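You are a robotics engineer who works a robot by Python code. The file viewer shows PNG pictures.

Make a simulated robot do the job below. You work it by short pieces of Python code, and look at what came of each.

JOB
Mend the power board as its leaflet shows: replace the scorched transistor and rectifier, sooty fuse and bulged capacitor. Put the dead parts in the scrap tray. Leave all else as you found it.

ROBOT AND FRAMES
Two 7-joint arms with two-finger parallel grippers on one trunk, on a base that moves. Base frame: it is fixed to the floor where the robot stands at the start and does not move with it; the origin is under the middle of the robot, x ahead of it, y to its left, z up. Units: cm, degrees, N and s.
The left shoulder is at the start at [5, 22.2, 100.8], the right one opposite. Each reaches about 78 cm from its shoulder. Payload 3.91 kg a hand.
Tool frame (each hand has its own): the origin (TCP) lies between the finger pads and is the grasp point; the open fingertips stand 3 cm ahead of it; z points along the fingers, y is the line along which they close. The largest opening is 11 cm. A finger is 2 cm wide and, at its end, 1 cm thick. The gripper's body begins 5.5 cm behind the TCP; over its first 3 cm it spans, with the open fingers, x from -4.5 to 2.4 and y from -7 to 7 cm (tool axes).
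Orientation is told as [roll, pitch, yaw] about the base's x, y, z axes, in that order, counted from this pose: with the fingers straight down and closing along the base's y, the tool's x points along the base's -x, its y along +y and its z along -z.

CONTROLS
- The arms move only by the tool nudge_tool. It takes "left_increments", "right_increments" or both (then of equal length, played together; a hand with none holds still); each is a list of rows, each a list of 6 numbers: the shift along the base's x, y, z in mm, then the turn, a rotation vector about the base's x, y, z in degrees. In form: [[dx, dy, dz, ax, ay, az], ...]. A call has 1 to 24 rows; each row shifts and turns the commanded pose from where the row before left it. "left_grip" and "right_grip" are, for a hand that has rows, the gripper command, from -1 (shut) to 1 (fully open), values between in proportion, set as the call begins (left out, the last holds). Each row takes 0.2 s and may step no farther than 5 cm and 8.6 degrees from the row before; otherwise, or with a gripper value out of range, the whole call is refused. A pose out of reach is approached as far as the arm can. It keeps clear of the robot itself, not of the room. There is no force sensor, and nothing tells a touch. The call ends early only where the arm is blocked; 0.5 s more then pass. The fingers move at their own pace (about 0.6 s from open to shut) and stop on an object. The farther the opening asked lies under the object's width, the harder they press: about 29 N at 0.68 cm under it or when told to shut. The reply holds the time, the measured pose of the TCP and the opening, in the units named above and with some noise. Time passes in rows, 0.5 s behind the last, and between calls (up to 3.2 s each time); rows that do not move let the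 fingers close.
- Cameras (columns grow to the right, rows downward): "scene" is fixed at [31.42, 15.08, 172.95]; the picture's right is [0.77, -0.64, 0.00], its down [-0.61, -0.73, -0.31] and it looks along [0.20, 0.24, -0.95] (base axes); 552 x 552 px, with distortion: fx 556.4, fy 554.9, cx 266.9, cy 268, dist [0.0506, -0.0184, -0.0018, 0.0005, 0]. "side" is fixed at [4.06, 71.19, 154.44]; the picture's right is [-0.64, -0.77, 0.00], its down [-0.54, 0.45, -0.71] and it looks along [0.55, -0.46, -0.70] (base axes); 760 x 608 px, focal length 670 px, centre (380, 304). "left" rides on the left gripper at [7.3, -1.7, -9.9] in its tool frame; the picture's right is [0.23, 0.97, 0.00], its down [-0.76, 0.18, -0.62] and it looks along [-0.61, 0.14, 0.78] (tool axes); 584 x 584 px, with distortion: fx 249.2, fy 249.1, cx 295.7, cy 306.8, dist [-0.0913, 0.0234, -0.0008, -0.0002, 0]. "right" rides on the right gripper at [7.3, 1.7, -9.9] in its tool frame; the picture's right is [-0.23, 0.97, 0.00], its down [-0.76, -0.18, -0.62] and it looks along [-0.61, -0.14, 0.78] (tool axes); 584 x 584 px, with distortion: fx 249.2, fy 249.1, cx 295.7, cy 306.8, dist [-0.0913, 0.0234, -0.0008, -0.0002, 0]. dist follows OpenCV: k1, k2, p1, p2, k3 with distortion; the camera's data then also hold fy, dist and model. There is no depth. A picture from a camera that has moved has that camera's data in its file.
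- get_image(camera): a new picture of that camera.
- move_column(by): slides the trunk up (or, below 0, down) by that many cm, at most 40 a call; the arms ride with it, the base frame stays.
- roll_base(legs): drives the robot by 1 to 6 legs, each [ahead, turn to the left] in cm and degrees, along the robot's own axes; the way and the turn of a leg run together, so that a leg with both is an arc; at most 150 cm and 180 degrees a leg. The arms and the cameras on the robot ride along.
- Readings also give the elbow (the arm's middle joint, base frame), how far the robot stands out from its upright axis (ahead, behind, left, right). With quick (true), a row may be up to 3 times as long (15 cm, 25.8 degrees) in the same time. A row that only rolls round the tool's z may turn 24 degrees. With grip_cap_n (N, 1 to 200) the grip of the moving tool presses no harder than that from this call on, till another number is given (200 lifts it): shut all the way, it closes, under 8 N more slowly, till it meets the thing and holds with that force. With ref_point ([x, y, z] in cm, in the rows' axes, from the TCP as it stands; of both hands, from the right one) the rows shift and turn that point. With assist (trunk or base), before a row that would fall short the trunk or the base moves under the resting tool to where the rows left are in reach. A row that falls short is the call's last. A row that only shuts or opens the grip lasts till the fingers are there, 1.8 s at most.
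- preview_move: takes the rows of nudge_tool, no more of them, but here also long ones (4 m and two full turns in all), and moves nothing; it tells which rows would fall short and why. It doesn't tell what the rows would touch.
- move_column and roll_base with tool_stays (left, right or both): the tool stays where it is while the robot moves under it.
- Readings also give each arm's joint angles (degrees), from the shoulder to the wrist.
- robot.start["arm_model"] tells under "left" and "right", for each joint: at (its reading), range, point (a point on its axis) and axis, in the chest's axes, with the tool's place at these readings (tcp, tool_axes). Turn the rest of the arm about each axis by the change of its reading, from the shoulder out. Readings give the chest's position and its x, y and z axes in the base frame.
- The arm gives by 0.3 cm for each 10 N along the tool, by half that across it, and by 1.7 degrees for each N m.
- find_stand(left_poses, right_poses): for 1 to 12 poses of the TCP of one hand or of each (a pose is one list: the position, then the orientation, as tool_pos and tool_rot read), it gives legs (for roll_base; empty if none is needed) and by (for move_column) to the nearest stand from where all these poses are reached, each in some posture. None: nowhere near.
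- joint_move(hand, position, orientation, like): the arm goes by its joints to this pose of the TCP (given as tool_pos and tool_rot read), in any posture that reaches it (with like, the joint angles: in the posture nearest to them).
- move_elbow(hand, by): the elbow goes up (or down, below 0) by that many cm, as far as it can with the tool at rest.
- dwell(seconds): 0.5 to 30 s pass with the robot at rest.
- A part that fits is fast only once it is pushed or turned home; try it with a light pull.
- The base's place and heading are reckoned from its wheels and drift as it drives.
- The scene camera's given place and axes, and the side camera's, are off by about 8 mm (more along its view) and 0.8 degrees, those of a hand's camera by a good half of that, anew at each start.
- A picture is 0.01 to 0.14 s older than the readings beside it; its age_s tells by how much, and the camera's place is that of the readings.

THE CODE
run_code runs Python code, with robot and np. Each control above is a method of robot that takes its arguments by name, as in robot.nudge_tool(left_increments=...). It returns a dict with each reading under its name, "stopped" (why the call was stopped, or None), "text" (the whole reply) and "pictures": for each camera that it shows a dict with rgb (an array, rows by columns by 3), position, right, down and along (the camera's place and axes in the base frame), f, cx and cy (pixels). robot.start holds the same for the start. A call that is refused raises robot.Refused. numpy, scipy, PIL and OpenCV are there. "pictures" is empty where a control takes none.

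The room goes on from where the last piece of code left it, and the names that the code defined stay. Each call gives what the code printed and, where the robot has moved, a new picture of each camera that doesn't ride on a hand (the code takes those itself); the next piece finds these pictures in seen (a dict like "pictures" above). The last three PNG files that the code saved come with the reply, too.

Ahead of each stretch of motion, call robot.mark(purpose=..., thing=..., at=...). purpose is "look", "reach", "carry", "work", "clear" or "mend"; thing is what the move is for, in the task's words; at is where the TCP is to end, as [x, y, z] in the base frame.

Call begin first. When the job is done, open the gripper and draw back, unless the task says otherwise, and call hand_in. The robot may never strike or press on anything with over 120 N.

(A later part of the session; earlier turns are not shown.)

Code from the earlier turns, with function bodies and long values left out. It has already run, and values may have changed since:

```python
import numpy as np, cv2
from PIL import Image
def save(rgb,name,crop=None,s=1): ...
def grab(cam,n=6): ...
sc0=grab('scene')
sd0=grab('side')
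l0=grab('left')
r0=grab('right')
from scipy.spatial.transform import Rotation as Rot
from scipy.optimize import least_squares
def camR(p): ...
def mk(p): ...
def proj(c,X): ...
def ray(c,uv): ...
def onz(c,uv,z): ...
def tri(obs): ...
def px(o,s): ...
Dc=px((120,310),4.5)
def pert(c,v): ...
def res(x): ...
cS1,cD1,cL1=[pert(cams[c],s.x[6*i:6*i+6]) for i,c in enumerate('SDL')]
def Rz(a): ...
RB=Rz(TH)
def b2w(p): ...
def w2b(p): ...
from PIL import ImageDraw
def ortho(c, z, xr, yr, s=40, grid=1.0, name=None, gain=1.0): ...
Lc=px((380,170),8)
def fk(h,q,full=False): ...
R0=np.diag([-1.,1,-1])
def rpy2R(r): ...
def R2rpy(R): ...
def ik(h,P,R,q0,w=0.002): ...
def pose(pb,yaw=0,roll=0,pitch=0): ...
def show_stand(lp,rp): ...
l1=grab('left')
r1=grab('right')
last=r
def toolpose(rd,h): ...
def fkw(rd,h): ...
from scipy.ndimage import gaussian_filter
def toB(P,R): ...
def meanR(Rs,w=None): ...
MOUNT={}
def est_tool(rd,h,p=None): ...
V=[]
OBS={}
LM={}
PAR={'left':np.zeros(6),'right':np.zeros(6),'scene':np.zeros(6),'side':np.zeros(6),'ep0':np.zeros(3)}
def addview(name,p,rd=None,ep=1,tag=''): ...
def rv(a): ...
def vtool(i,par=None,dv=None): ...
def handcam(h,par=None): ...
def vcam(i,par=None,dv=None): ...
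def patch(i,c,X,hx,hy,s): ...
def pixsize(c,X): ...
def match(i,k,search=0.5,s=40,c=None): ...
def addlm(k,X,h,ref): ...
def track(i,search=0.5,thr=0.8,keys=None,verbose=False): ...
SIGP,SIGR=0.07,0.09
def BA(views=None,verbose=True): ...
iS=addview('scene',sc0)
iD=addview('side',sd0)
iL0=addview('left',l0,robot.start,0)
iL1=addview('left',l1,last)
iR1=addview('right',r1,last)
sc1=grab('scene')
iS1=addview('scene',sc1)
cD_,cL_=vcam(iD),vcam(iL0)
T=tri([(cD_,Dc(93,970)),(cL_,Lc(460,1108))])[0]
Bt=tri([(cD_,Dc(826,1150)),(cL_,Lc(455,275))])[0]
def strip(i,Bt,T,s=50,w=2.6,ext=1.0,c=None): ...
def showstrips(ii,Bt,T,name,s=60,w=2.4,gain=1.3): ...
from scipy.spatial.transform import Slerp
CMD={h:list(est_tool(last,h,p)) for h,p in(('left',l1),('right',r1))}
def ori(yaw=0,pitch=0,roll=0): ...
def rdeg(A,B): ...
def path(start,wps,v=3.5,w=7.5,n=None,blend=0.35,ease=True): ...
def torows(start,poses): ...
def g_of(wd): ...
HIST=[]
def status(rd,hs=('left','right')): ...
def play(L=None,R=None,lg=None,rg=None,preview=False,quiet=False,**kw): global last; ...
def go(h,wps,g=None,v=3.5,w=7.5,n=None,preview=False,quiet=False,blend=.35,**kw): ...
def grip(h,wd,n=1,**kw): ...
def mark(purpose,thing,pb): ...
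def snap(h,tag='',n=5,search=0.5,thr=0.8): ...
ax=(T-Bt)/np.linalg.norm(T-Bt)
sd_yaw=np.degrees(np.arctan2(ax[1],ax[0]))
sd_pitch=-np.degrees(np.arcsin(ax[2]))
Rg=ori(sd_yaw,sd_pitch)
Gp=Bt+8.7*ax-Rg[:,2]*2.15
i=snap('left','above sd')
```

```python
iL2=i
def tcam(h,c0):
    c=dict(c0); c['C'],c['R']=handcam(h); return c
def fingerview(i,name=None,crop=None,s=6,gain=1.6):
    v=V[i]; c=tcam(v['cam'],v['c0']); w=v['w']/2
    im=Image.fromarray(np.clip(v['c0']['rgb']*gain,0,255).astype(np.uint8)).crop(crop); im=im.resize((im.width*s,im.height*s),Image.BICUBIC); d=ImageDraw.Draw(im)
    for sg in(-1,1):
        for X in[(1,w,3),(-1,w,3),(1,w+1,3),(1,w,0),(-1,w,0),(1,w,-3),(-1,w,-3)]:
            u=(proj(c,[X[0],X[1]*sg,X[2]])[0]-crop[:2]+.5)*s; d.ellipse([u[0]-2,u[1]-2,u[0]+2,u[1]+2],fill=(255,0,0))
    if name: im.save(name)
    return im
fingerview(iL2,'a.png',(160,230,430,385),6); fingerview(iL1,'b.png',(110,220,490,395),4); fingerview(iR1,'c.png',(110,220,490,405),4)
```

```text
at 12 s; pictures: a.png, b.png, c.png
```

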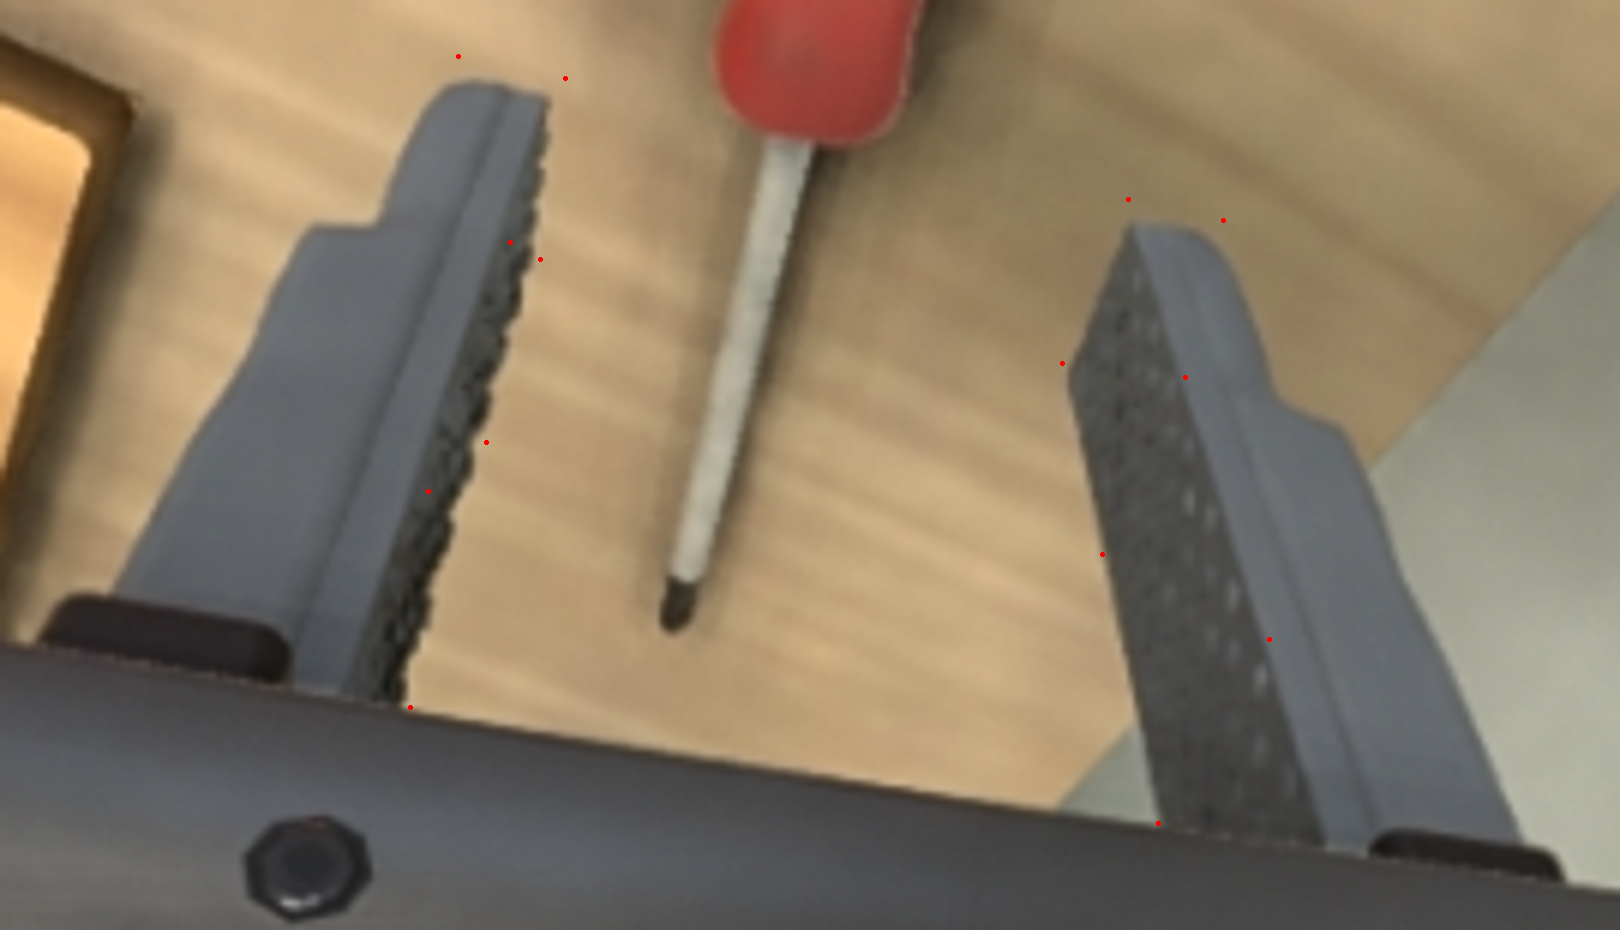

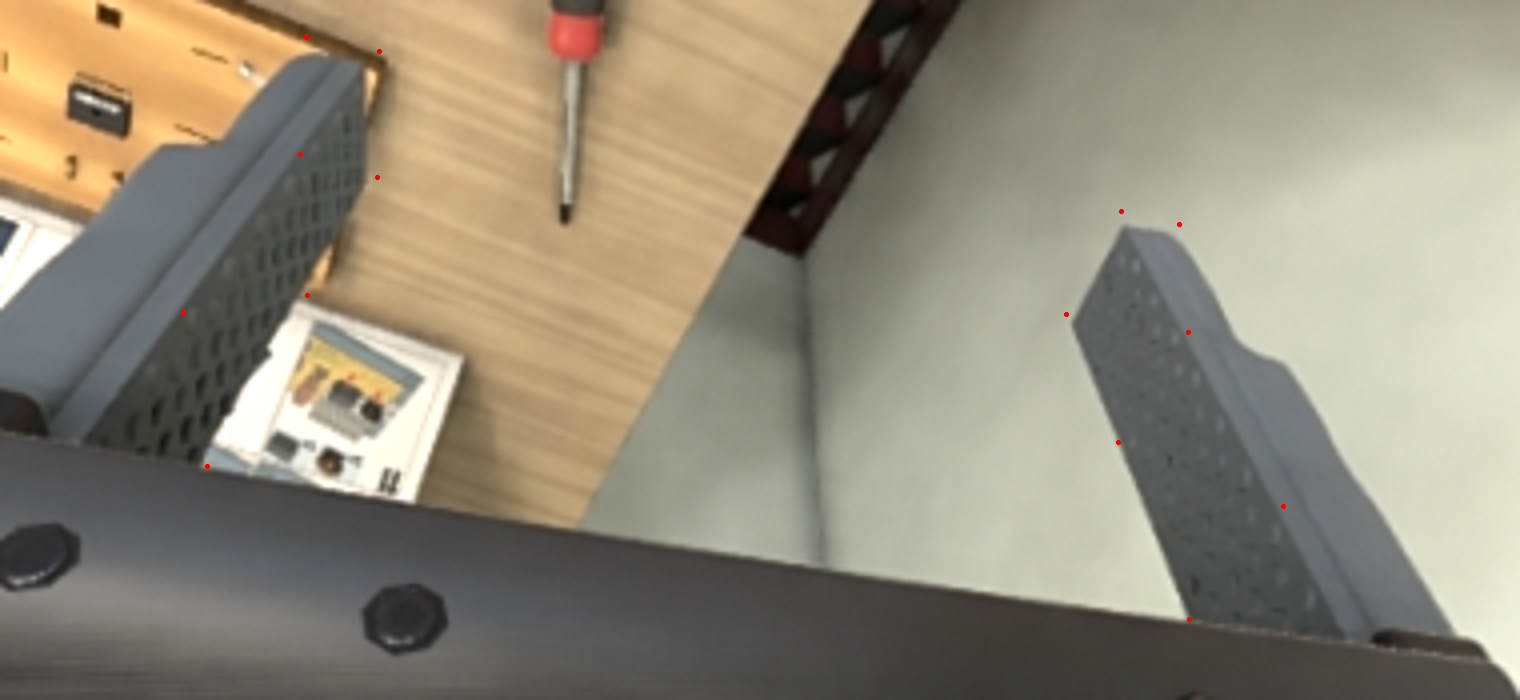

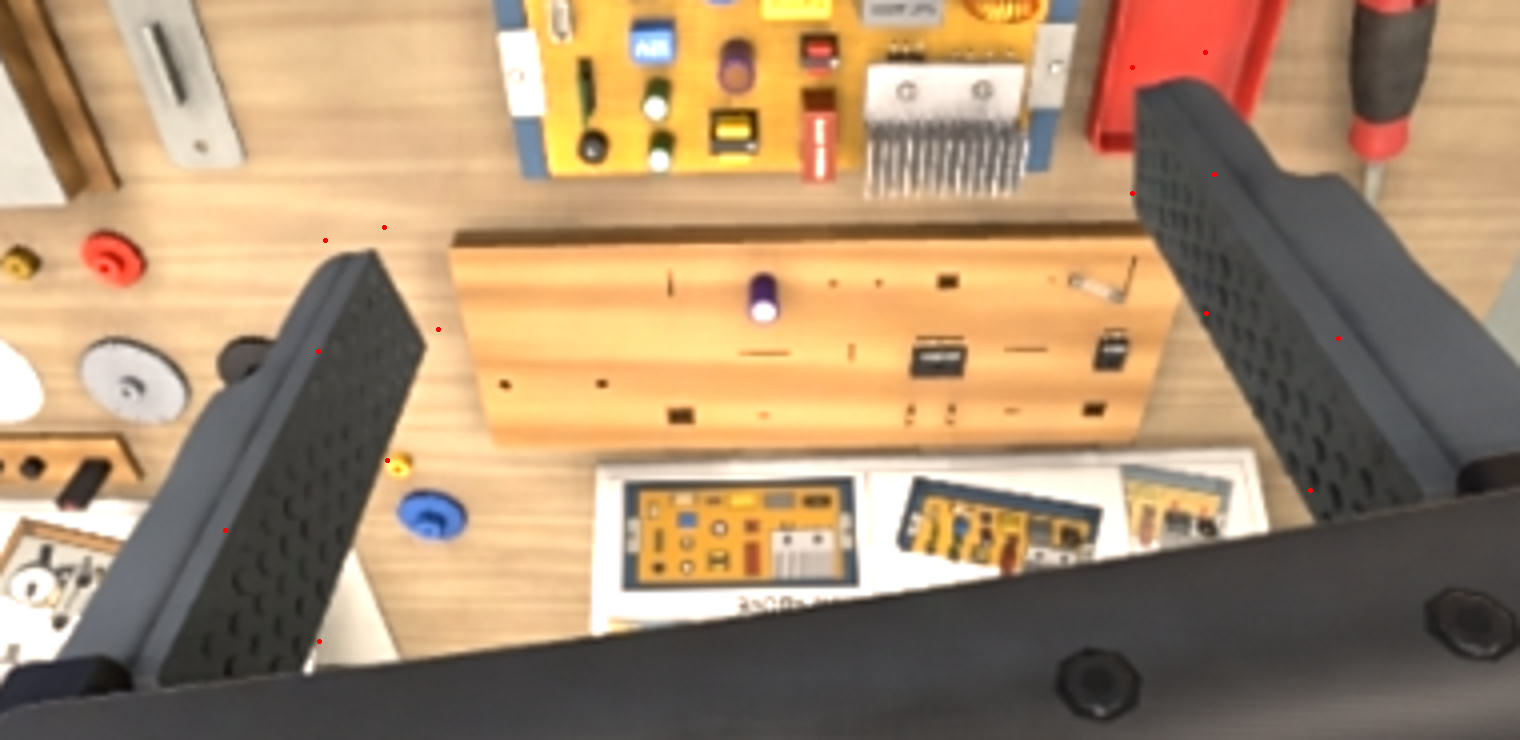

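```python
F6=px((160,230),6); F4=px((110,220),4); F2=px((0,0),2)
FOBS=[('left',5.51,1,-1,F6(549,98)),('left',5.51,1,1,F6(1133,225)),('left',5.51,-1,1,F6(1068,378)),
('left',10.99,1,-1,F4(364,63)),('left',10.99,-1,-1,F4(365,186)),('left',10.99,1,1,F4(1126,227)),('left',10.99,-1,1,F4(1072,323)),
('right',11,1,-1,F4(373,250)),('right',11,-1,-1,F4(427,345)),('right',11,1,1,F4(1137,90)),('right',11,-1,1,F4(1137,206))]
BOBS=[('left',0,-1,F2(237,718)),('left',1,-1,F2(422,749)),('left',1,1,F2(824,802)),('left',0,1,F2(955,816)),
('right',0,-1,F2(238,841)),('right',1,-1,F2(368,830)),('right',1,1,F2(769,782)),('right',0,1,F2(956,752))]
C0={'left':V[iL1]['c0'],'right':V[iR1]['c0']}
def fres(x):
    par={'left':x[:6],'right':x[6:12]}; a,e,zt,xb,zb,y0,y1=x[12:]; r=list(x[:12]/.3)+[(a-.95)/.1,e/.05,(zt-3)/.15,(xb-2.4)/.3,(zb+6.5)/2,(y0-4)/2,(y1-2)/2]
    cs={}
    for h in par:
        c=dict(C0[h]); c['C'],c['R']=handcam(h,par); cs[h]=c
    for h,w,sx,sy,uv in FOBS: r+=list((proj(cs[h],[sx*a,sy*(w/2+e),zt])[0]-uv)/.5)
    for h,k,sy,uv in BOBS: r+=list((proj(cs[h],[xb,sy*(y0,y1)[k],zb])[0]-uv)/.6)
    return np.array(r)
def fingerprior():
    global HE_MU,HE_H,FING
    s=least_squares(fres,np.r_[np.zeros(12),.95,0,3,2.4,-6.5,4,2]); Cv=np.linalg.inv(s.jac.T@s.jac)
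    HE_MU=s.x[:12].copy(); HE_H=np.linalg.inv(Cv[:12,:12]); FING=(s.x.copy(),Cv)
    print(s.x.round(2)); print(np.sqrt(np.diag(Cv)).round(2)); print(s.fun[19:].round(1))
fingerprior()
def BA(views=None,verbose=True):
    views=list(range(len(V))) if views is None else views
    hv=[i for i in views if V[i]['cam'] in('left','right')]; ks=list(LM); ki={k:n for n,k in enumerate(ks)}
    o0=27; o1=o0+6*len(hv); vi={i:o0+6*n for n,i in enumerate(hv)}; ci={'left':0,'right':6,'scene':12,'side':18}
    ob={i:[k for k in ks if (i,k) in OBS] for i in views}
    x0=np.r_[PAR['left'],PAR['right'],PAR['scene'],PAR['side'],PAR['ep0'],np.concatenate([V[i]['dv'] for i in hv]),np.concatenate([LM[k]['X'] for k in ks])]
    Xp=x0[o1:].copy()
    sg=np.r_[[1e3]*12,[.5]*12,[1,1,1],np.concatenate([[SIGP*V[i].get('loose',1)]*3+[SIGR*V[i].get('loose',1)]*3 for i in hv])]
    unp=lambda x:{'left':x[:6],'right':x[6:12],'scene':x[12:18],'side':x[18:24],'ep0':x[24:27]}
    IDX={i:[ki[k] for k in ob[i]] for i in views}
    def vres(i,x):
        c=vcam(i,unp(x),x[vi[i]:vi[i]+6] if i in vi else None); X=x[o1:].reshape(-1,3)[IDX[i]]
        return ((proj(c,X)-UV[i])/SG[i]).ravel()
    UV={i:np.array([OBS[(i,k)][0] for k in ob[i]]) for i in views}; SG={i:np.array([[OBS[(i,k)][1]] for k in ob[i]]) for i in views}
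    x=x0.copy(); N=len(x)
    for it in range(6):
        H=np.zeros((N,N)); g=np.zeros(N)
        H[np.arange(o1),np.arange(o1)]+=1/sg**2; g[:o1]+=x[:o1]/sg**2
        H[:12,:12]+=HE_H; g[:12]+=HE_H@(x[:12]-HE_MU)
        H[np.arange(o1,N),np.arange(o1,N)]+=1/4.0**2; g[o1:]+=(x[o1:]-Xp)/4.0**2
        for i in views:
            if not ob[i]: continue
            r=vres(i,x); cols=list(range(ci[V[i]['cam']],ci[V[i]['cam']]+6))
            if i in vi: cols+=list(range(vi[i],vi[i]+6))
            if V[i]['ep']==0 and i in vi: cols+=[24,25,26]
            J=[]
            for cc in cols:
                y=x.copy(); y[cc]+=1e-4; J.append((vres(i,y)-r)/1e-4)
            J=np.array(J).T; n=len(ob[i]); JL=np.zeros((2*n,3*n))
            for a in range(3):
                y=x.copy(); y[o1+a::3]+=1e-4; dd=(vres(i,y)-r)/1e-4
                for m in range(n): JL[2*m:2*m+2,3*m+a]=dd[2*m:2*m+2]
            cols+=[o1+3*ki[k]+a for k in ob[i] for a in range(3)]; J=np.c_[J,JL]
            e=np.repeat(np.linalg.norm(r.reshape(-1,2),axis=1),2); w=1/(1+(e/2.5)**2) if it>1 else 1/np.sqrt(1+(e/2.5)**2)
            H[np.ix_(cols,cols)]+=J.T@(J*w[:,None]); g[cols]+=J.T@(r*w)
        x-=np.linalg.solve(H,g)
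    PAR.update({k:v.copy() for k,v in unp(x).items()})
    for i in hv: V[i]['dv']=x[vi[i]:vi[i]+6].copy()
    for k in ks: LM[k]['X']=x[o1+3*ki[k]:o1+3*ki[k]+3].copy()
    if verbose:
        sd=np.sqrt(np.diag(np.linalg.inv(H)))
        for k,o in list(ci.items())[:2]: print(k,PAR[k].round(2),'sd',sd[o:o+6].round(2))
        for i in views[-(3 if verbose is True else verbose):]:
            if ob[i]: print(i,V[i]['cam'],V[i]['tag'],len(ob[i]),'med px',np.median(np.linalg.norm(vres(i,x).reshape(-1,2)*SG[i],axis=1)).round(2),V[i]['dv'].round(2))
BA()
for k,X,h in [('s5',(11.3,4.95,81.75),(.4,1.2)),('s6',(20.7,4.95,81.75),(.4,.8)),('s7',(10.3,9.9,81.75),(.8,.4)),('tabFL',(-10.3,32.9,80.3),(.8,.8)),('sdhole',(-4.6,19.15,83.15),(.55,.55)),('trN',(16.4,9.9,82.25),(1.0,.9))]:
    addlm(k,X,h,iS1 if k in('tabFL',) else iD)
for rep in range(3):
    print([track(i,.6,0.75) for i in range(len(V))]); BA(verbose=8 if rep==2 else False)
track(iL2,.6,.75,verbose=True)
```

```text
[-0.13  0.03  0.1   0.26  0.1   0.04  0.16 -0.    0.35  0.07 -0.13  0.11  0.94  0.06  2.89  2.26 -6.44  4.56  2.5 ]
[0.06 0.04 0.13 0.11 0.21 0.13 0.06 0.04 0.13 0.11 0.21 0.14 0.01 0.03 0.12 0.07 0.13 0.06 0.04]
[-0.2  0.1 -0.6 -0.9  0.  -0.2  0.4  1.  -0.3 -0.7 -0.3 -0.3  0.6  0.5  0.4 -0.4 -0.5  0.1  0.  -0.3 -0.   0.9 -0.4 -0.   0.6 -0.1  0.5  0.3 -0.6  0.1  0.3
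  0.3 -0.3 -0.1 -0.1 -0.3  0.1 -0. ]
left [-0.1   0.05  0.1   0.31 -0.06  0.07] sd [0.05 0.03 0.12 0.07 0.14 0.09]
right [ 0.17 -0.01  0.35  0.03 -0.22  0.14] sd [0.05 0.03 0.12 0.08 0.13 0.09]
5 right  25 med px 0.11 [ 0.02 -0.03 -0.01 -0.    0.01  0.01]
7 left above sd 1 med px 0.03 [-0.02  0.01 -0.02  0.01  0.01 -0.  ]
[4, 18, 25, 7, 21, 30, 9, 7]
[4, 18, 25, 7, 21, 30, 9, 7]
[4, 18, 25, 7, 21, 30, 9, 7]
left [-0.11  0.06  0.11  0.33 -0.06  0.11] sd [0.05 0.02 0.12 0.07 0.12 0.08]
right [ 0.17 -0.02  0.36  0.03 -0.22  0.14] sd [0.05 0.02 0.12 0.07 0.12 0.08]
0 scene  29 med px 0.07 [0. 0. 0. 0. 0. 0.]
1 side  25 med px 0.07 [0. 0. 0. 0. 0. 0.]
2 left  25 med px 0.14 [-0.01 -0.    0.04  0.   -0.01  0.04]
3 right  7 med px 0.15 [ 0.01  0.   -0.    0.02 -0.01 -0.05]
4 left  21 med px 0.09 [ 0.03  0.   -0.01 -0.01 -0.04 -0.02]
5 right  30 med px 0.13 [ 0.03 -0.05 -0.   -0.01  0.01  0.01]
6 scene  10 med px 0.08 [0. 0. 0. 0. 0. 0.]
7 left above sd 7 med px 0.07 [-0.05  0.04 -0.01 -0.02  0.01 -0.03]
sq1 None
sq2 (0.28, array([-0.42,  0.11,  0.  ]))
sq3 None
holeA None
holeB None
peg1 None
peg2 None
s1 (0.96, array([-0.01, -0.  ,  0.  ]))
s2 None
s3 None
s4 None
clampR None
green1 None
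green2 None
relay None
yel None
grey None
brown None
screwA None
screwB None
capN None
capO None
pcbFR None
rackFL (0.49, array([-0.37, -0.1 ,  0.  ]))
rackFR None
clampL None
pcbFL None
s5 (0.95, array([-0.01, -0.  ,  0.  ]))
s6 (0.98, array([-0.,  0.,  0.]))
s7 (0.95, array([0., 0., 0.]))
tabFL (0.94, array([-0.,  0.,  0.]))
sdhole (0.96, array([ 0.  , -0.01,  0.  ]))
trN (0.98, array([0.03, 0.  , 0.  ]))
at 12 s; pictures: none, as the robot has not moved
```

```python
from scipy.ndimage import gaussian_filter1d
def edges(i,Bt,T,s0,s1,r,tol=0.35,c=None,chan=None):
    im,ss,ww,n=strip(i,Bt,T,50,2.4,c=c); m=(ss>=s0)&(ss<=s1); pr=im[:,m].mean(1)
    g=gaussian_filter1d(pr,2,axis=0,order=1); g=np.linalg.norm(g,axis=1) if chan is None else np.abs(g@chan); out=[]
    for sg in(-1,1):
        k=np.where(np.abs(ww-sg*r)<tol)[0]; j=k[g[k].argmax()]; out.append(ww[j])
    return (out[0]+out[1])/2,(out[1]-out[0])/2,n
def axisfit(ii,Bt,T,st,rep=3,verbose=True):
    for it in range(rep):
        Lg=np.linalg.norm(T-Bt); a=(T-Bt)/Lg; e1=np.cross(a,[.3,.5,.8]); e1/=np.linalg.norm(e1); e2=np.cross(a,e1); A=[];b=[];info=[]
        for i in ii:
            for s0,s1,r in (st[i] if isinstance(st,dict) else st):
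                m,rr,n=edges(i,Bt,T,s0,s1,r,.35 if r>1 else .22); f=(s0+s1)/2/Lg
                A.append([(1-f)*n@e1,(1-f)*n@e2,f*n@e1,f*n@e2]); b.append(m); info.append((i,s0,round(rr,2)))
        A=np.array(A); b=np.array(b); x=np.linalg.lstsq(np.r_[A,np.eye(4)*.03],np.r_[b,np.zeros(4)],rcond=None)[0]
        Bt=Bt+x[0]*e1+x[1]*e2; T=T+x[2]*e1+x[3]*e2
    if verbose: print([(k,round(float(r),2)) for k,r in zip(info,b-A@x)])
    return Bt,T
cD_,cL_=vcam(iD),vcam(iL0)
T=tri([(cD_,Dc(93,970)),(cL_,Lc(460,1108)),(vcam(iL2),F6(672,632))])[0]; Bt=T-20.7*ax
Bt,T=axisfit([iD,iL0,iL1,iS1,iL2],Bt,T,[(2.8,4,1.6),(4.5,6,1.6),(9,9.8,1.3),(19.5,20.1,.25)])
print(Bt,T, LM['tabFL']['X'],LM['sdhole']['X'])
showstrips([iD,iL0,iL1,iS1,iL2],Bt,T,'a.png',s=55,w=2.1)
print(vtool(iL2)[0],CMD['left'][0])
```

```text
[((1, 2.8, np.float64(1.61)), -0.01), ((1, 4.5, np.float64(1.56)), -0.02), ((1, 9, np.float64(1.27)), 0.05), ((1, 19.5, np.float64(0.28)), 0.01), ((2, 2.8, np.float64(1.69)), 0.01), ((2, 4.5, np.float64(1.64)), -0.0), ((2, 9, np.float64(1.33)), -0.01), ((2, 19.5, np.float64(0.19)), 0.01), ((4, 2.8, np.float64(1.59)), 0.01), ((4, 4.5, np.float64(1.55)), 0.03), ((4, 9, np.float64(1.12)), -0.1), ((4, 19.5, np.float64(0.28)), 0.0), ((6, 2.8, np.float64(1.68)), -0.0), ((6, 4.5, np.float64(1.66)), -0.0), ((6, 9, np.float64(1.34)), -0.0), ((6, 19.5, np.float64(0.21)), 0.01), ((7, 2.8, np.float64(1.63)), 0.01), ((7, 4.5, np.float64(1.61)), 0.01), ((7, 9, np.float64(1.31)), 0.03), ((7, 19.5, np.float64(0.28)), -0.02)]
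[-6.06750905 18.42537074 81.70418542] [13.80047645 24.10498277 80.45534807] [-10.1507244   33.17393347  79.69484687] [-4.54715333 19.10495715 83.02907198]
[ 2.87962811 20.97138357 90.45491777] [ 2.84034608 20.99338342 90.49238778]
at 12 s; pictures: a.png
```

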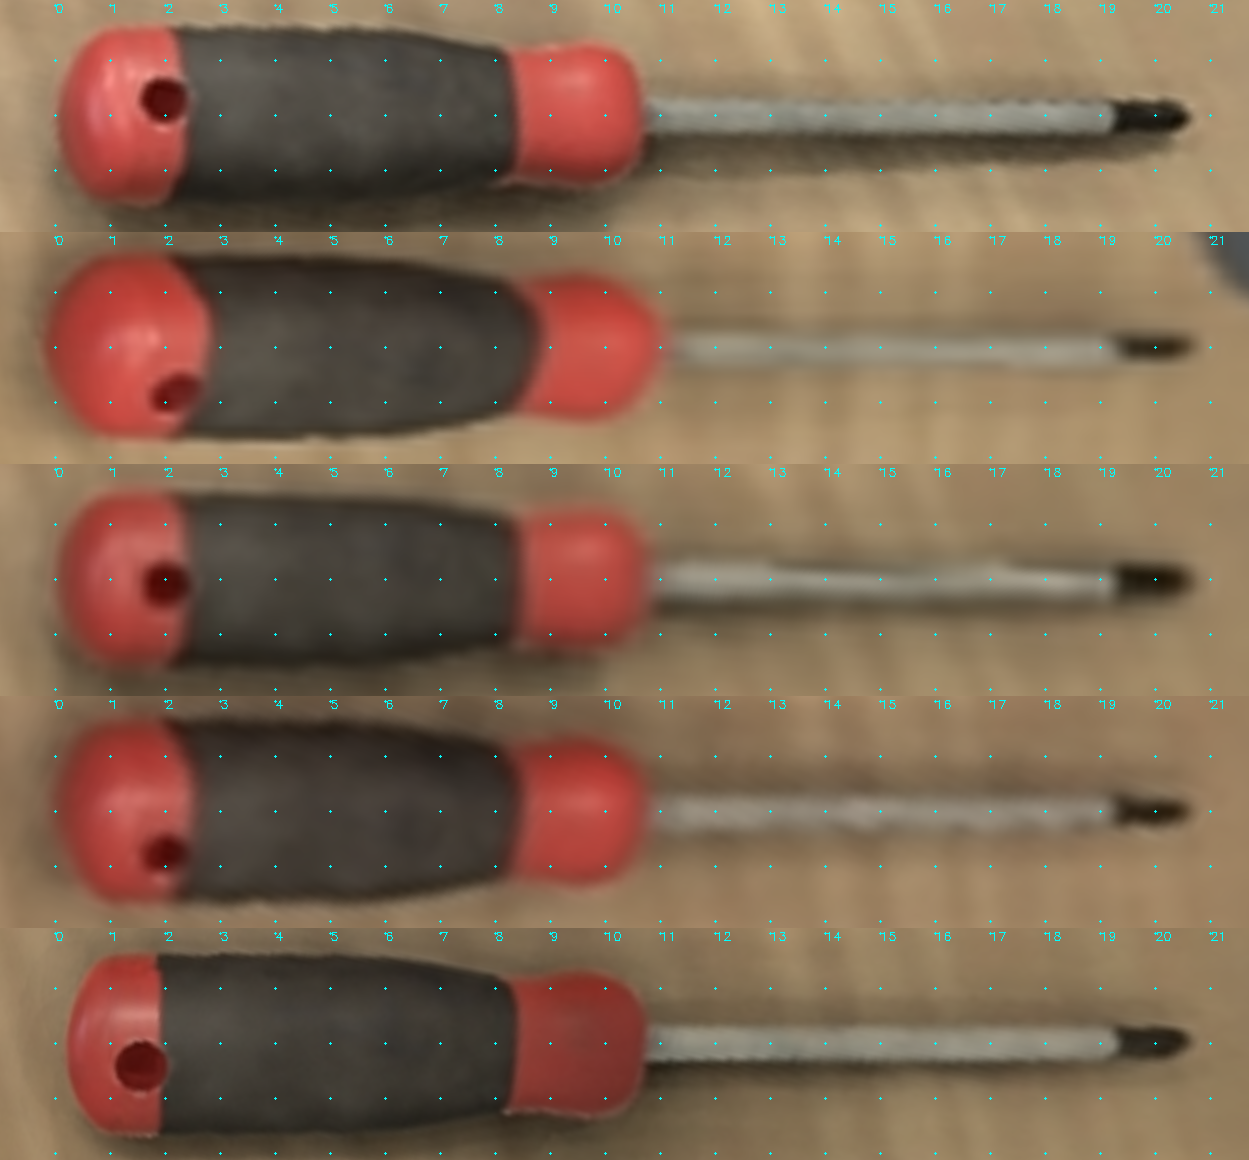

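```python
SD_B,SD_T=Bt.copy(),T.copy(); ax=(T-Bt)/np.linalg.norm(T-Bt)
sd_yaw=np.degrees(np.arctan2(ax[1],ax[0])); sd_pitch=-np.degrees(np.arcsin(ax[2])); print(sd_yaw,sd_pitch)
Rg=ori(sd_yaw,sd_pitch); Gp=Bt+8.7*ax-Rg[:,2]*2.07; print(Gp)
SD_G=(Gp.copy(),Rg.copy())
go('left',[(Gp,Rg)],v=2.0)
grip('left',0)
i=snap('left','sd gripped')
save(V[i]['c0']['rgb'],'a.png',s=2)
```

```text
15.9535133772155 3.458511951384682
[ 2.40224073 20.84659723 83.2455812 ]
left B [ 2.46 20.86 83.28] err [0.05 0.02 0.04] [0.1 0.1 0.1] w 5.51 q [-66.6, 140.8, 30.3, 84.5, 120.4, -53.9, 27.7] elb [-19.  24. 120.]
t 13.4 chest [16.44, 9.87, 111.91] stopped None
left B [ 2.43 20.85 83.29] err [0.03 0.01 0.04] [0.1 0.1 0.1] w 2.65 q [-66.6, 140.8, 30.3, 84.6, 120.4, -53.9, 27.7] elb [-19.  24. 120.]
t 14.3 chest [16.44, 9.87, 111.91] stopped None
view 8 left sd gripped marks 2
at 14 s; pictures: scene, side, a.png
```

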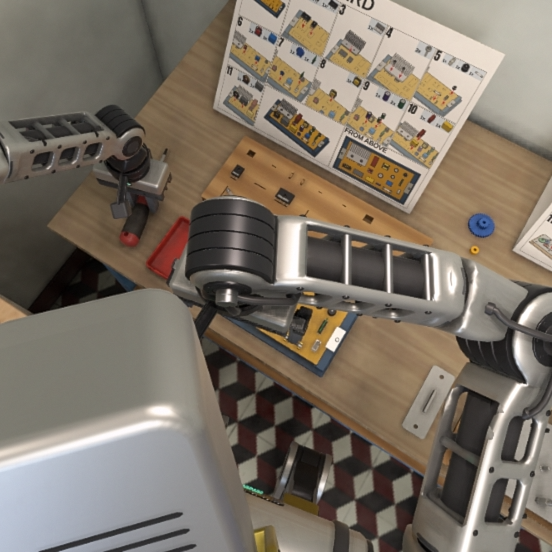

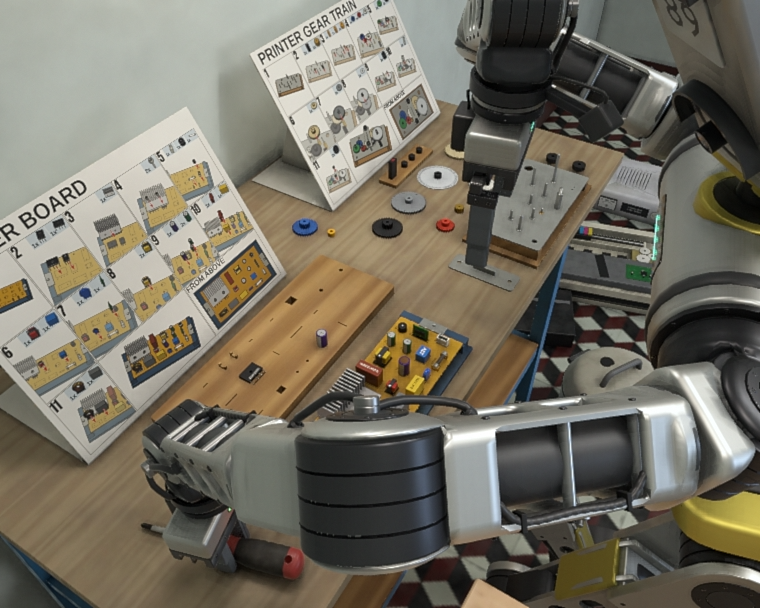

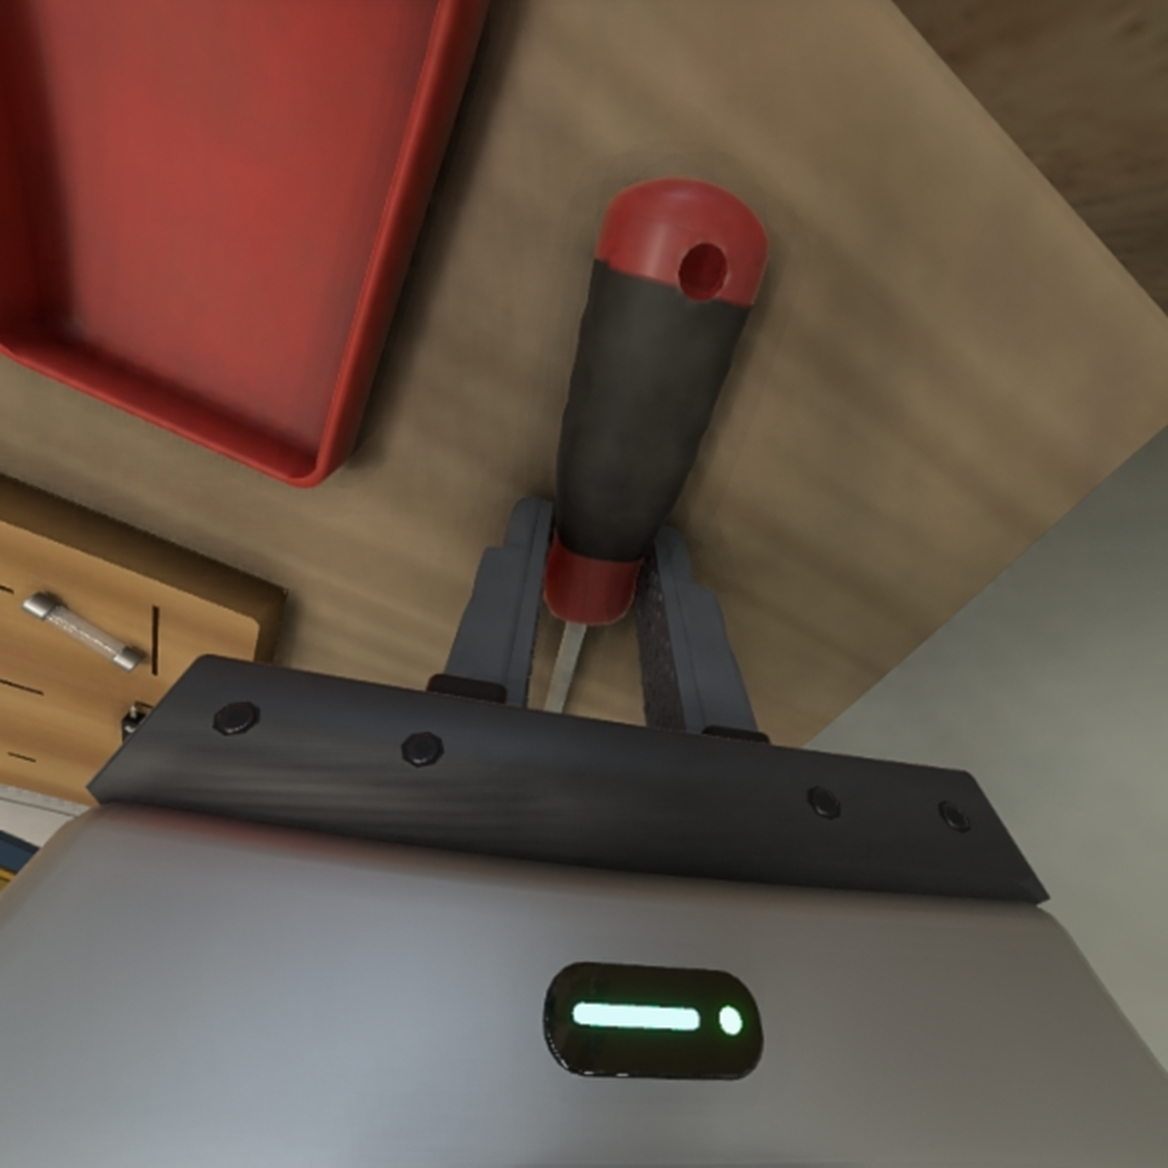

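```python
iL3=i
Hh=np.array([0,-9,101.0]); hy=-70
Rh=ori(hy,-90); print(Rh.round(2))
Ph=Hh-Rh[:,2]*2.07
sl=Slerp([0,1],Rot.from_matrix([Rg,Rh]))
wL=[(Gp+[0,0,6],Rg),(np.array([2,14,97.]),sl(.3).as_matrix()),(np.array([1,4,101.5]),sl(.68).as_matrix()),(Ph,Rh)]
Rr=ori(hy+90); Pr=Hh+[0,0,8.7+2.9+2.2]
pL=path(CMD['left'],wL,3.5,7.0); print(len(pL))
pR=path(CMD['right'],[(Pr+[-4,-6,2],Rr),(Pr,Rr)],n=len(pL))
print('tip z',[round(float((p+R@[-12,0,2.07])[2]),1) for p,R in pL])
print('butt',[(p+R@[8.7,0,2.07]).round(0).tolist() for p,R in pL[-8:]])
print('right',[p.round(0).tolist() for p,R in pR[-8:]])
play(L=pL,R=pR,preview=True)
def chestT(rd=None):
    rd=rd or last; return toB(np.array(rd['chest position']),np.array(rd['chest axes']).T)
def simik(h,poses,q=None,show=2):
    Pc,Rc=chestT(); q=np.array(last[h+'_joint angles']) if q is None else q
    for n,(p,R) in enumerate(poses):
        q,e=ik(h,Rc.T@(p-Pc),Rc.T@R,q)
        if n%show==0 or n==len(poses)-1: print(n,q.round(0),round(e,2),'elb',(Rc@fk(h,q,True)[2][3]+Pc).round(0))
    return q
simik('left',pL); simik('right',pR,show=6)
```

```text
[[-0.    0.94  0.34]
 [ 0.    0.34 -0.94]
 [-1.    0.   -0.  ]]
20
tip z [82.2, 85.4, 88.3, 90.8, 93.3, 95.9, 98.4, 100.6, 102.4, 104.2, 105.9, 107.6, 109.2, 110.6, 111.4, 112.0, 112.4, 112.8, 113.0, 113.0]
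butt [[-3.0, 5.0, 93.0], [-2.0, 4.0, 93.0], [-2.0, 2.0, 93.0], [-1.0, -1.0, 93.0], [-1.0, -3.0, 92.0], [-1.0, -5.0, 92.0], [-0.0, -8.0, 92.0], [-0.0, -9.0, 92.0]]
right [[-3.0, -13.0, 116.0], [-3.0, -13.0, 116.0], [-2.0, -12.0, 116.0], [-2.0, -11.0, 116.0], [-1.0, -11.0, 115.0], [-1.0, -10.0, 115.0], [-0.0, -9.0, 115.0], [0.0, -9.0, 115.0]]
preview: left hand would fall short: row 16, 17, 18, 19, 20 (row 16: joint 1, 5 at its end (1 is at the shoulder); short by 1.1 cm and 4.0 degrees; another posture of the arm reaches the last pose; with assist the robot looks for a place from which the rows are in reach)
0 [-64. 140.  30.  86. 121. -56.  27.] 0.0 elb [-20.  25. 121.]
2 [-55. 136.  31.  92. 121. -58.  26.] 0.0 elb [-23.  26. 123.]
4 [-49. 129.  33. 101. 118. -52.  22.] 0.0 elb [-27.  27. 123.]
6 [-46. 121.  36. 108. 117. -48.  16.] 0.0 elb [-30.  29. 122.]
8 [-46. 115.  40. 114. 117. -41.   8.] 0.0 elb [-32.  30. 120.]
10 [-50. 110.  44. 118. 121. -34.  -4.] 0.0 elb [-34.  31. 118.]
12 [-58. 107.  52. 121. 131. -27. -23.] 0.0 elb [-34.  31. 116.]
14 [-66. 108.  55. 122. 156. -20. -56.] 0.0 elb [-33.  31. 115.]
16 [-66. 112.  55. 126. 164. -15. -71.] 2.61 elb [-31.  31. 116.]
18 [-66. 117.  56. 129. 164. -12. -76.] 5.72 elb [-29.  30. 117.]
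19 [-66. 118.  57. 130. 164. -11. -77.] 6.49 elb [-28.  30. 117.]
0 [107.   1. -61.  97. -67. 115. -74.] 0.0 elb [ -0. -34. 122.]
6 [109.   9. -64.  96. -66. 115. -88.] 0.0 elb [  0. -38. 122.]
12 [109.  11. -67.  91. -69. 115. -99.] 0.0 elb [  0. -39. 122.]
18 [ 109.    4.  -70.   79.  -74.  113. -106.] 0.0 elb [ -0. -36. 122.]
19 [ 109.    4.  -71.   78.  -75.  113. -106.] 0.0 elb [ -0. -35. 122.]
at 14 s; pictures: scene, side
```

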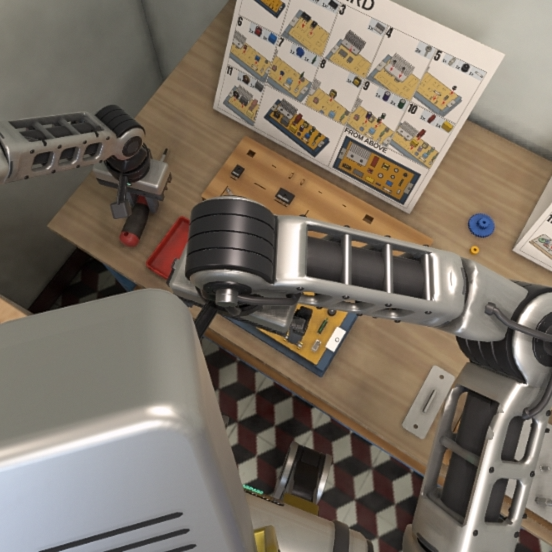

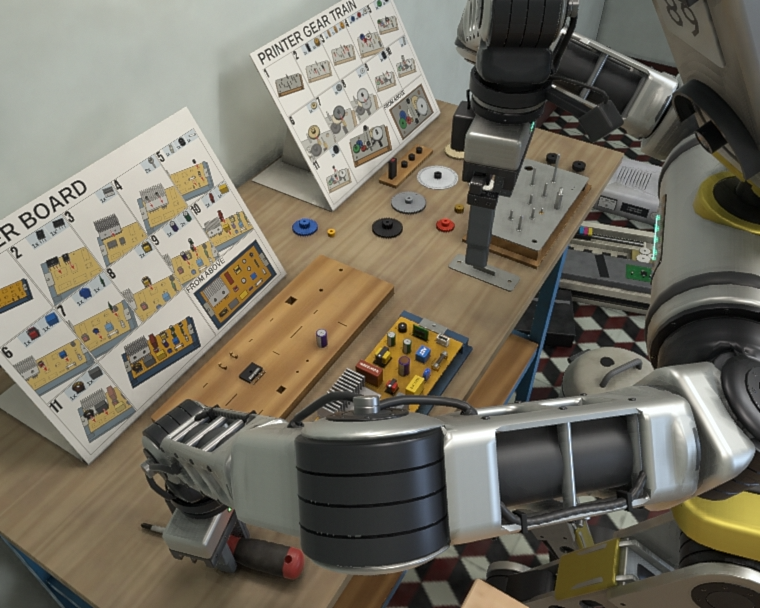

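```python
def plan_hand(Hh,hy,show=3):
    Rh=ori(hy+180,90); Ph=Hh-Rh[:,2]*2.07
    sl=Slerp([0,1],Rot.from_matrix([Rg,Rh]))
    wL=[(Gp+[0,0,6],Rg),(np.array([3,16,98.]),sl(.3).as_matrix()),(np.array([2.5,5,102]),sl(.68).as_matrix()),(Ph,Rh)]
    pL=path(CMD['left'],wL,3.5,7.0); print(len(pL))
    print('tip z',[round(float((p+R@[-12,0,2.07])[2]),1) for p,R in pL])
    play(L=pL,preview=True); simik('left',pL,show=show); return pL,Ph,Rh
for hy in(-70,-90,-50):
    print(hy); plan_hand(np.array([0,-9,101.0]),hy)
```

```text
-70
20
tip z [82.2, 85.5, 87.2, 88.0, 88.9, 89.7, 90.6, 90.8, 90.7, 90.6, 90.5, 90.5, 90.6, 90.6, 90.2, 89.8, 89.4, 89.2, 89.0, 89.0]
preview: left hand would fall short: row 12, 13, 14, 15, 16, 17, 18, 19, 20 (row 12: joint 1, 5 at its end (1 is at the shoulder); short by 0.3 cm and 2.0 degrees; another posture of the arm reaches the last pose; with assist the robot looks for a place from which the rows are in reach)
0 [-64. 140.  30.  86. 121. -56.  27.] 0.0 elb [-20.  25. 121.]
3 [-58. 138.  35.  82. 133. -70.  27.] 0.0 elb [-21.  25. 123.]
6 [-59. 137.  40.  74. 149. -82.  34.] 0.0 elb [-21.  25. 122.]
9 [-61. 135.  43.  76. 163. -81.  45.] 0.0 elb [-22.  26. 121.]
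12 [-66. 126.  55.  88. 164. -70.  64.] 1.36 elb [-25.  28. 119.]
15 [-66. 118.  58. 109. 164. -47.  82.] 3.94 elb [-28.  30. 117.]
18 [-66. 117.  57. 127. 164. -16.  99.] 6.15 elb [-29.  30. 117.]
19 [-66. 118.  57. 130. 164. -11. 103.] 6.49 elb [-28.  30. 117.]
-90
19
tip z [82.1, 85.3, 87.1, 87.9, 88.8, 89.7, 90.4, 90.5, 90.4, 90.3, 90.3, 90.4, 90.5, 90.2, 89.8, 89.4, 89.2, 89.0, 89.0]
preview: left hand would fall short: row 11, 12, 13, 14, 15, 16, 17, 18, 19 (row 11: joint 1, 5 at its end (1 is at the shoulder); short by 0.5 cm and 2.0 degrees; another posture of the arm reaches the last pose; with assist the robot looks for a place from which the rows are in reach)
0 [-64. 140.  30.  86. 121. -56.  27.] 0.0 elb [-20.  25. 121.]
3 [-59. 139.  35.  81. 133. -71.  27.] 0.0 elb [-21.  25. 123.]
6 [-61. 141.  40.  70. 149. -87.  31.] 0.0 elb [-20.  24. 122.]
9 [-64. 141.  43.  69. 164. -91.  42.] 0.0 elb [-19.  24. 121.]
12 [-66. 133.  55.  83. 164. -80.  63.] 2.75 elb [-22.  27. 120.]
15 [-66. 126.  59. 103. 164. -57.  82.] 6.14 elb [-25.  28. 119.]
18 [-66. 124.  59. 119. 164. -34.  98.] 8.55 elb [-26.  29. 118.]
-50
22
tip z [82.2, 85.4, 87.2, 88.0, 88.9, 89.7, 90.5, 91.1, 91.2, 91.0, 90.9, 90.8, 90.8, 90.8, 90.9, 90.6, 90.1, 89.7, 89.4, 89.2, 89.0, 89.0]
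preview: left hand would fall short: row 15, 16, 17, 18, 19, 20, 21, 22 (row 15: joint 1, 5 at its end (1 is at the shoulder); short by 1.6 cm and 7.0 degrees; another posture of the arm reaches the last pose; with assist the robot looks for a place from which the rows are in reach)
0 [-64. 140.  30.  86. 121. -56.  27.] 0.0 elb [-20.  25. 121.]
3 [-58. 137.  34.  83. 132. -67.  28.] 0.0 elb [-22.  25. 122.]
6 [-58. 134.  39.  78. 146. -75.  35.] 0.0 elb [-23.  26. 122.]
9 [-58. 130.  42.  82. 159. -73.  45.] 0.0 elb [-24.  27. 121.]
12 [-64. 122.  51.  91. 164. -63.  59.] 0.0 elb [-27.  29. 118.]
15 [-66. 114.  57. 108. 164. -43.  76.] 1.61 elb [-30.  31. 116.]
18 [-66. 112.  55. 128. 164. -13.  91.] 3.44 elb [-31.  31. 116.]
21 [-66. 129.  35. 134. 104.  40. 156.] 0.0 elb [-24.  28. 118.]
at 14 s; pictures: scene, side
```

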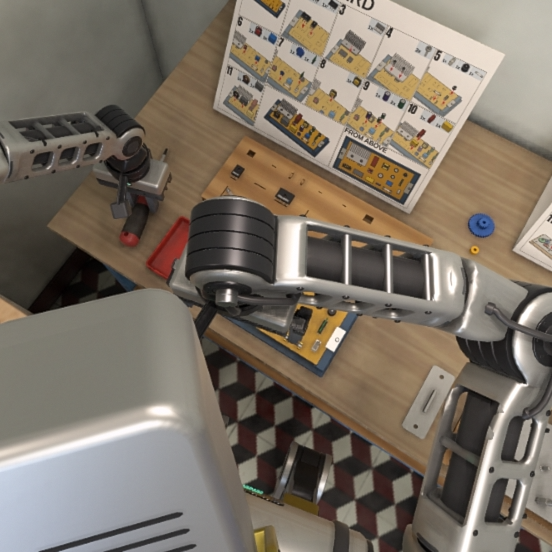

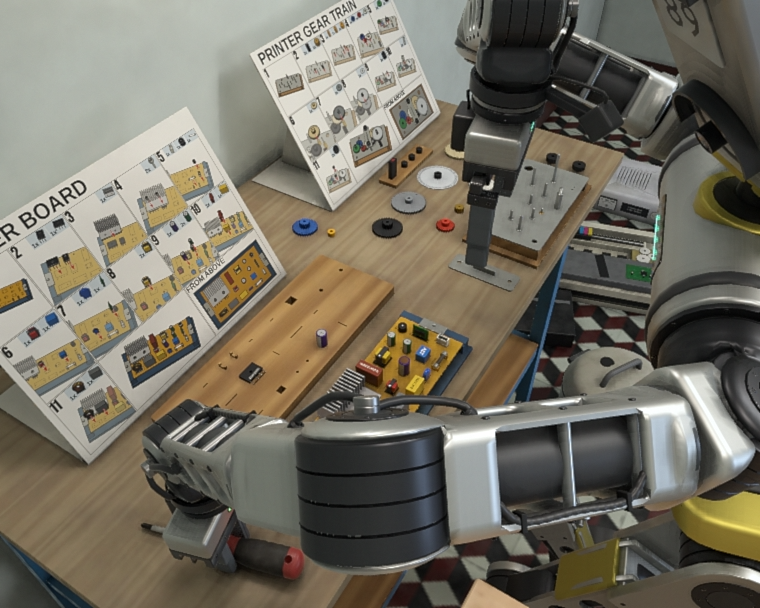

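```python
def plan_hand(Hh,yaw,tilt,show=4):
    Rh=ori(yaw,tilt); Ph=Hh-Rh[:,2]*2.07; u=-Rh[:,0]
    sl=Slerp([0,1],Rot.from_matrix([Rg,Rh]))
    wL=[(Gp+[0,0,6],Rg),(Gp*.5+Ph*.5+[0,0,5],sl(.45).as_matrix()),(Ph,Rh)]
    yr=-Rh[:,2]; Rr=np.stack([np.cross(yr,u),yr,u],1); Pr=Hh-u*(8.7+2.9+2.0)
    pR=path(CMD['right'],[(Pr-u*2.5,Rr),(Pr,Rr)],3.5,6); n=max(len(pR),len(path(CMD['left'],wL,3.5,6))); pR=path(CMD['right'],[(Pr-u*2.5,Rr),(Pr,Rr)],3.5,6,n=n+3)
    pL=path(CMD['left'],wL,3.5,6.0,n=n); print(n,Rr.round(2).tolist())
    print('tip z',[round(float((p+R@[-12,0,2.07])[2]),1) for p,R in pL])
    print('butt-right tips',[round(float(np.linalg.norm((p+R@[8.7,0,2.07])-(q+Q@[0,0,2.9]))),1) for (p,R),(q,Q) in zip(pL+[pL[-1]]*3,pR)])
    play(L=pL,R=pR,preview=True); simik('left',pL,show=show)
    pR2=pR+path(pR[-1],[(Pr+u*8.9,Rr)],3); simik('right',pR2,show=show); play(L=pL,R=pR2,preview=True); return pL,pR
for a in[(np.array([4,4,100.]),70,35),(np.array([4,4,100.]),55,40)]:
    print(a); plan_hand(*a)
```

```text
(array([  4.,   4., 100.]), 70, 35)
14 [[-0.94, 0.2, 0.28], [0.34, 0.54, 0.77], [0.0, 0.82, -0.57]]
tip z [82.1, 85.2, 87.1, 88.3, 89.3, 90.4, 91.4, 91.9, 92.1, 92.3, 92.5, 92.7, 93.0, 93.1]
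butt-right tips [41.0, 38.2, 34.9, 31.4, 27.8, 24.3, 21.0, 18.1, 15.6, 13.2, 10.9, 8.7, 6.7, 5.4, 4.6, 3.2, 2.0]
preview: every row is in reach
0 [-64. 140.  30.  85. 121. -56.  27.] 0.0 elb [-20.  25. 121.]
4 [-56. 143.  34.  84. 133. -70.  37.] 0.0 elb [-20.  23. 124.]
8 [-55. 147.  38.  80. 148. -78.  54.] 0.0 elb [-19.  22. 125.]
12 [-56. 147.  42.  79. 159. -78.  74.] 0.0 elb [-19.  21. 125.]
13 [-56. 147.  42.  79. 161. -77.  76.] 0.0 elb [-19.  21. 125.]
0 [106.   1. -61.  98. -69. 114. -73.] 0.0 elb [ -0. -34. 121.]
4 [100.  10. -59. 107. -79. 103. -69.] 0.0 elb [  1. -38. 118.]
8 [ 93.  18. -58. 116. -91.  92. -64.] 0.0 elb [  2. -42. 114.]
12 [  84.   24.  -58.  124. -106.   80.  -58.] 0.0 elb [  2. -46. 110.]
16 [  76.   25.  -61.  124. -121.   71.  -54.] 0.0 elb [  1. -46. 106.]
20 [  72.   15.  -68.  110. -130.   64.  -57.] 0.0 elb [  1. -41. 104.]
preview: every row is in reach
(array([  4.,   4., 100.]), 55, 40)
14 [[-0.82, 0.37, 0.44], [0.57, 0.53, 0.63], [0.0, 0.77, -0.64]]
tip z [81.9, 84.7, 86.7, 87.8, 88.8, 89.9, 90.8, 91.4, 91.5, 91.6, 91.8, 92.0, 92.2, 92.3]
butt-right tips [41.2, 38.6, 35.6, 32.1, 28.5, 25.0, 21.6, 18.6, 16.0, 13.5, 11.2, 8.9, 6.8, 5.5, 4.7, 3.3, 2.0]
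preview: left hand would fall short: row 12, 13 (row 12: joint 1, 2 at its end (1 is at the shoulder); short by 0.6 cm and 2.0 degrees; another posture of the arm reaches the last pose; with assist the robot looks for a place from which the rows are in reach)
0 [-65. 140.  30.  85. 121. -55.  27.] 0.0 elb [-20.  25. 120.]
4 [-57. 143.  35.  83. 133. -71.  33.] 0.0 elb [-20.  23. 124.]
8 [-61. 147.  45.  74. 144. -86.  48.] 0.0 elb [-18.  22. 123.]
12 [-66. 147.  55.  71. 152. -91.  66.] 0.54 elb [-17.  22. 121.]
13 [-66. 147.  55.  71. 154. -91.  68.] 0.67 elb [-17.  22. 121.]
0 [107.   1. -61.  98. -68. 114. -72.] 0.0 elb [ -0. -34. 121.]
4 [103.   7. -61. 106. -79. 104. -63.] 0.0 elb [  1. -37. 120.]
8 [ 99.  12. -62. 115. -92.  95. -51.] 0.0 elb [  2. -40. 117.]
12 [  95.   16.  -65.  122. -108.   88.  -37.] 0.0 elb [  2. -41. 115.]
16 [  89.   15.  -70.  122. -124.   83.  -28.] 0.0 elb [  2. -41. 112.]
20 [  84.    9.  -78.  109. -134.   74.  -32.] 0.0 elb [  2. -38. 109.]
preview: left hand would fall short: row 12, 13 (row 12: joint 1, 2 at its end (1 is at the shoulder); short by 0.6 cm and 2.0 degrees; another posture of the arm reaches the last pose; with assist the robot looks for a place from which the rows are in reach)
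at 14 s; pictures: scene, side
```

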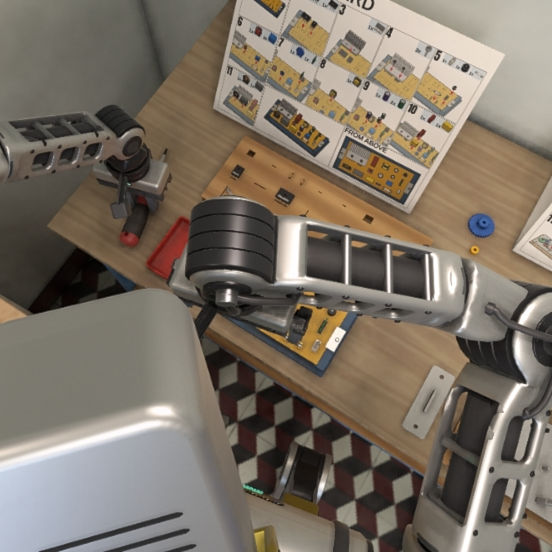

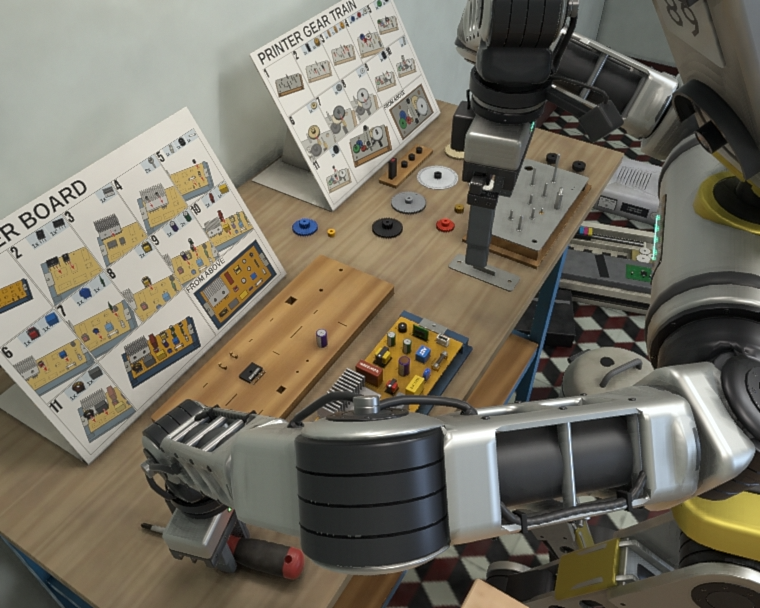

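```python
HO=(np.array([3,4,100.]),70,28)
pL,pR=plan_hand(*HO,show=20)
HO_L=pL; HO_R=pR
mark('carry','screwdriver',pL[-1][0])
play(L=pL,R=pR,rg=5.5)
iL4=snap('left','offer'); iR4=snap('right','offer'); iS4=addview('scene',grab('scene')); iD4=addview('side',grab('side'))
save(V[iL4]['c0']['rgb'],'a.png',s=2); save(V[iR4]['c0']['rgb'],'b.png',s=2)
```

```text
14 [[-0.94, 0.16, 0.3], [0.34, 0.44, 0.83], [0.0, 0.88, -0.47]]
tip z [82.0, 85.0, 87.1, 88.4, 89.6, 90.8, 92.0, 92.7, 93.0, 93.2, 93.5, 93.9, 94.2, 94.4]
butt-right tips [41.1, 38.3, 35.1, 31.5, 28.0, 24.5, 21.1, 18.2, 15.6, 13.2, 10.9, 8.7, 6.6, 5.4, 4.6, 3.3, 2.0]
preview: every row is in reach
0 [-64. 140.  30.  85. 121. -56.  27.] 0.0 elb [-20.  25. 121.]
13 [-51. 147.  41.  86. 155. -73.  81.] 0.0 elb [-20.  21. 127.]
0 [106.   1. -61.  99. -69. 114. -73.] 0.0 elb [ -0. -34. 121.]
20 [  65.   17.  -67.  115. -140.   60.  -55.] 0.0 elb [ -0. -42. 101.]
preview: every row is in reach
left B [  3.34   4.93 101.79] err [ 0.01  0.01 -0.04] [-0.2  0.  -0.3] w 2.65 q [-56.3, 142.6, 50.6, 86.0, 147.1, -76.4, 86.3] elb [-20.  23. 125.]
right B [ -1.13  -7.23 106.31] err [-0.02  0.05 -0.08] [-0.1  0.1 -0. ] w 5.49 q [78.8, 32.0, -71.1, 130.7, -130.2, 58.4, -43.8] elb [  1. -50. 107.]
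t 18.1 chest [16.48, 9.96, 111.85] stopped None
view 9 left offer marks 16
view 10 right offer marks 17
at 18 s; pictures: scene, side, a.png, b.png
```

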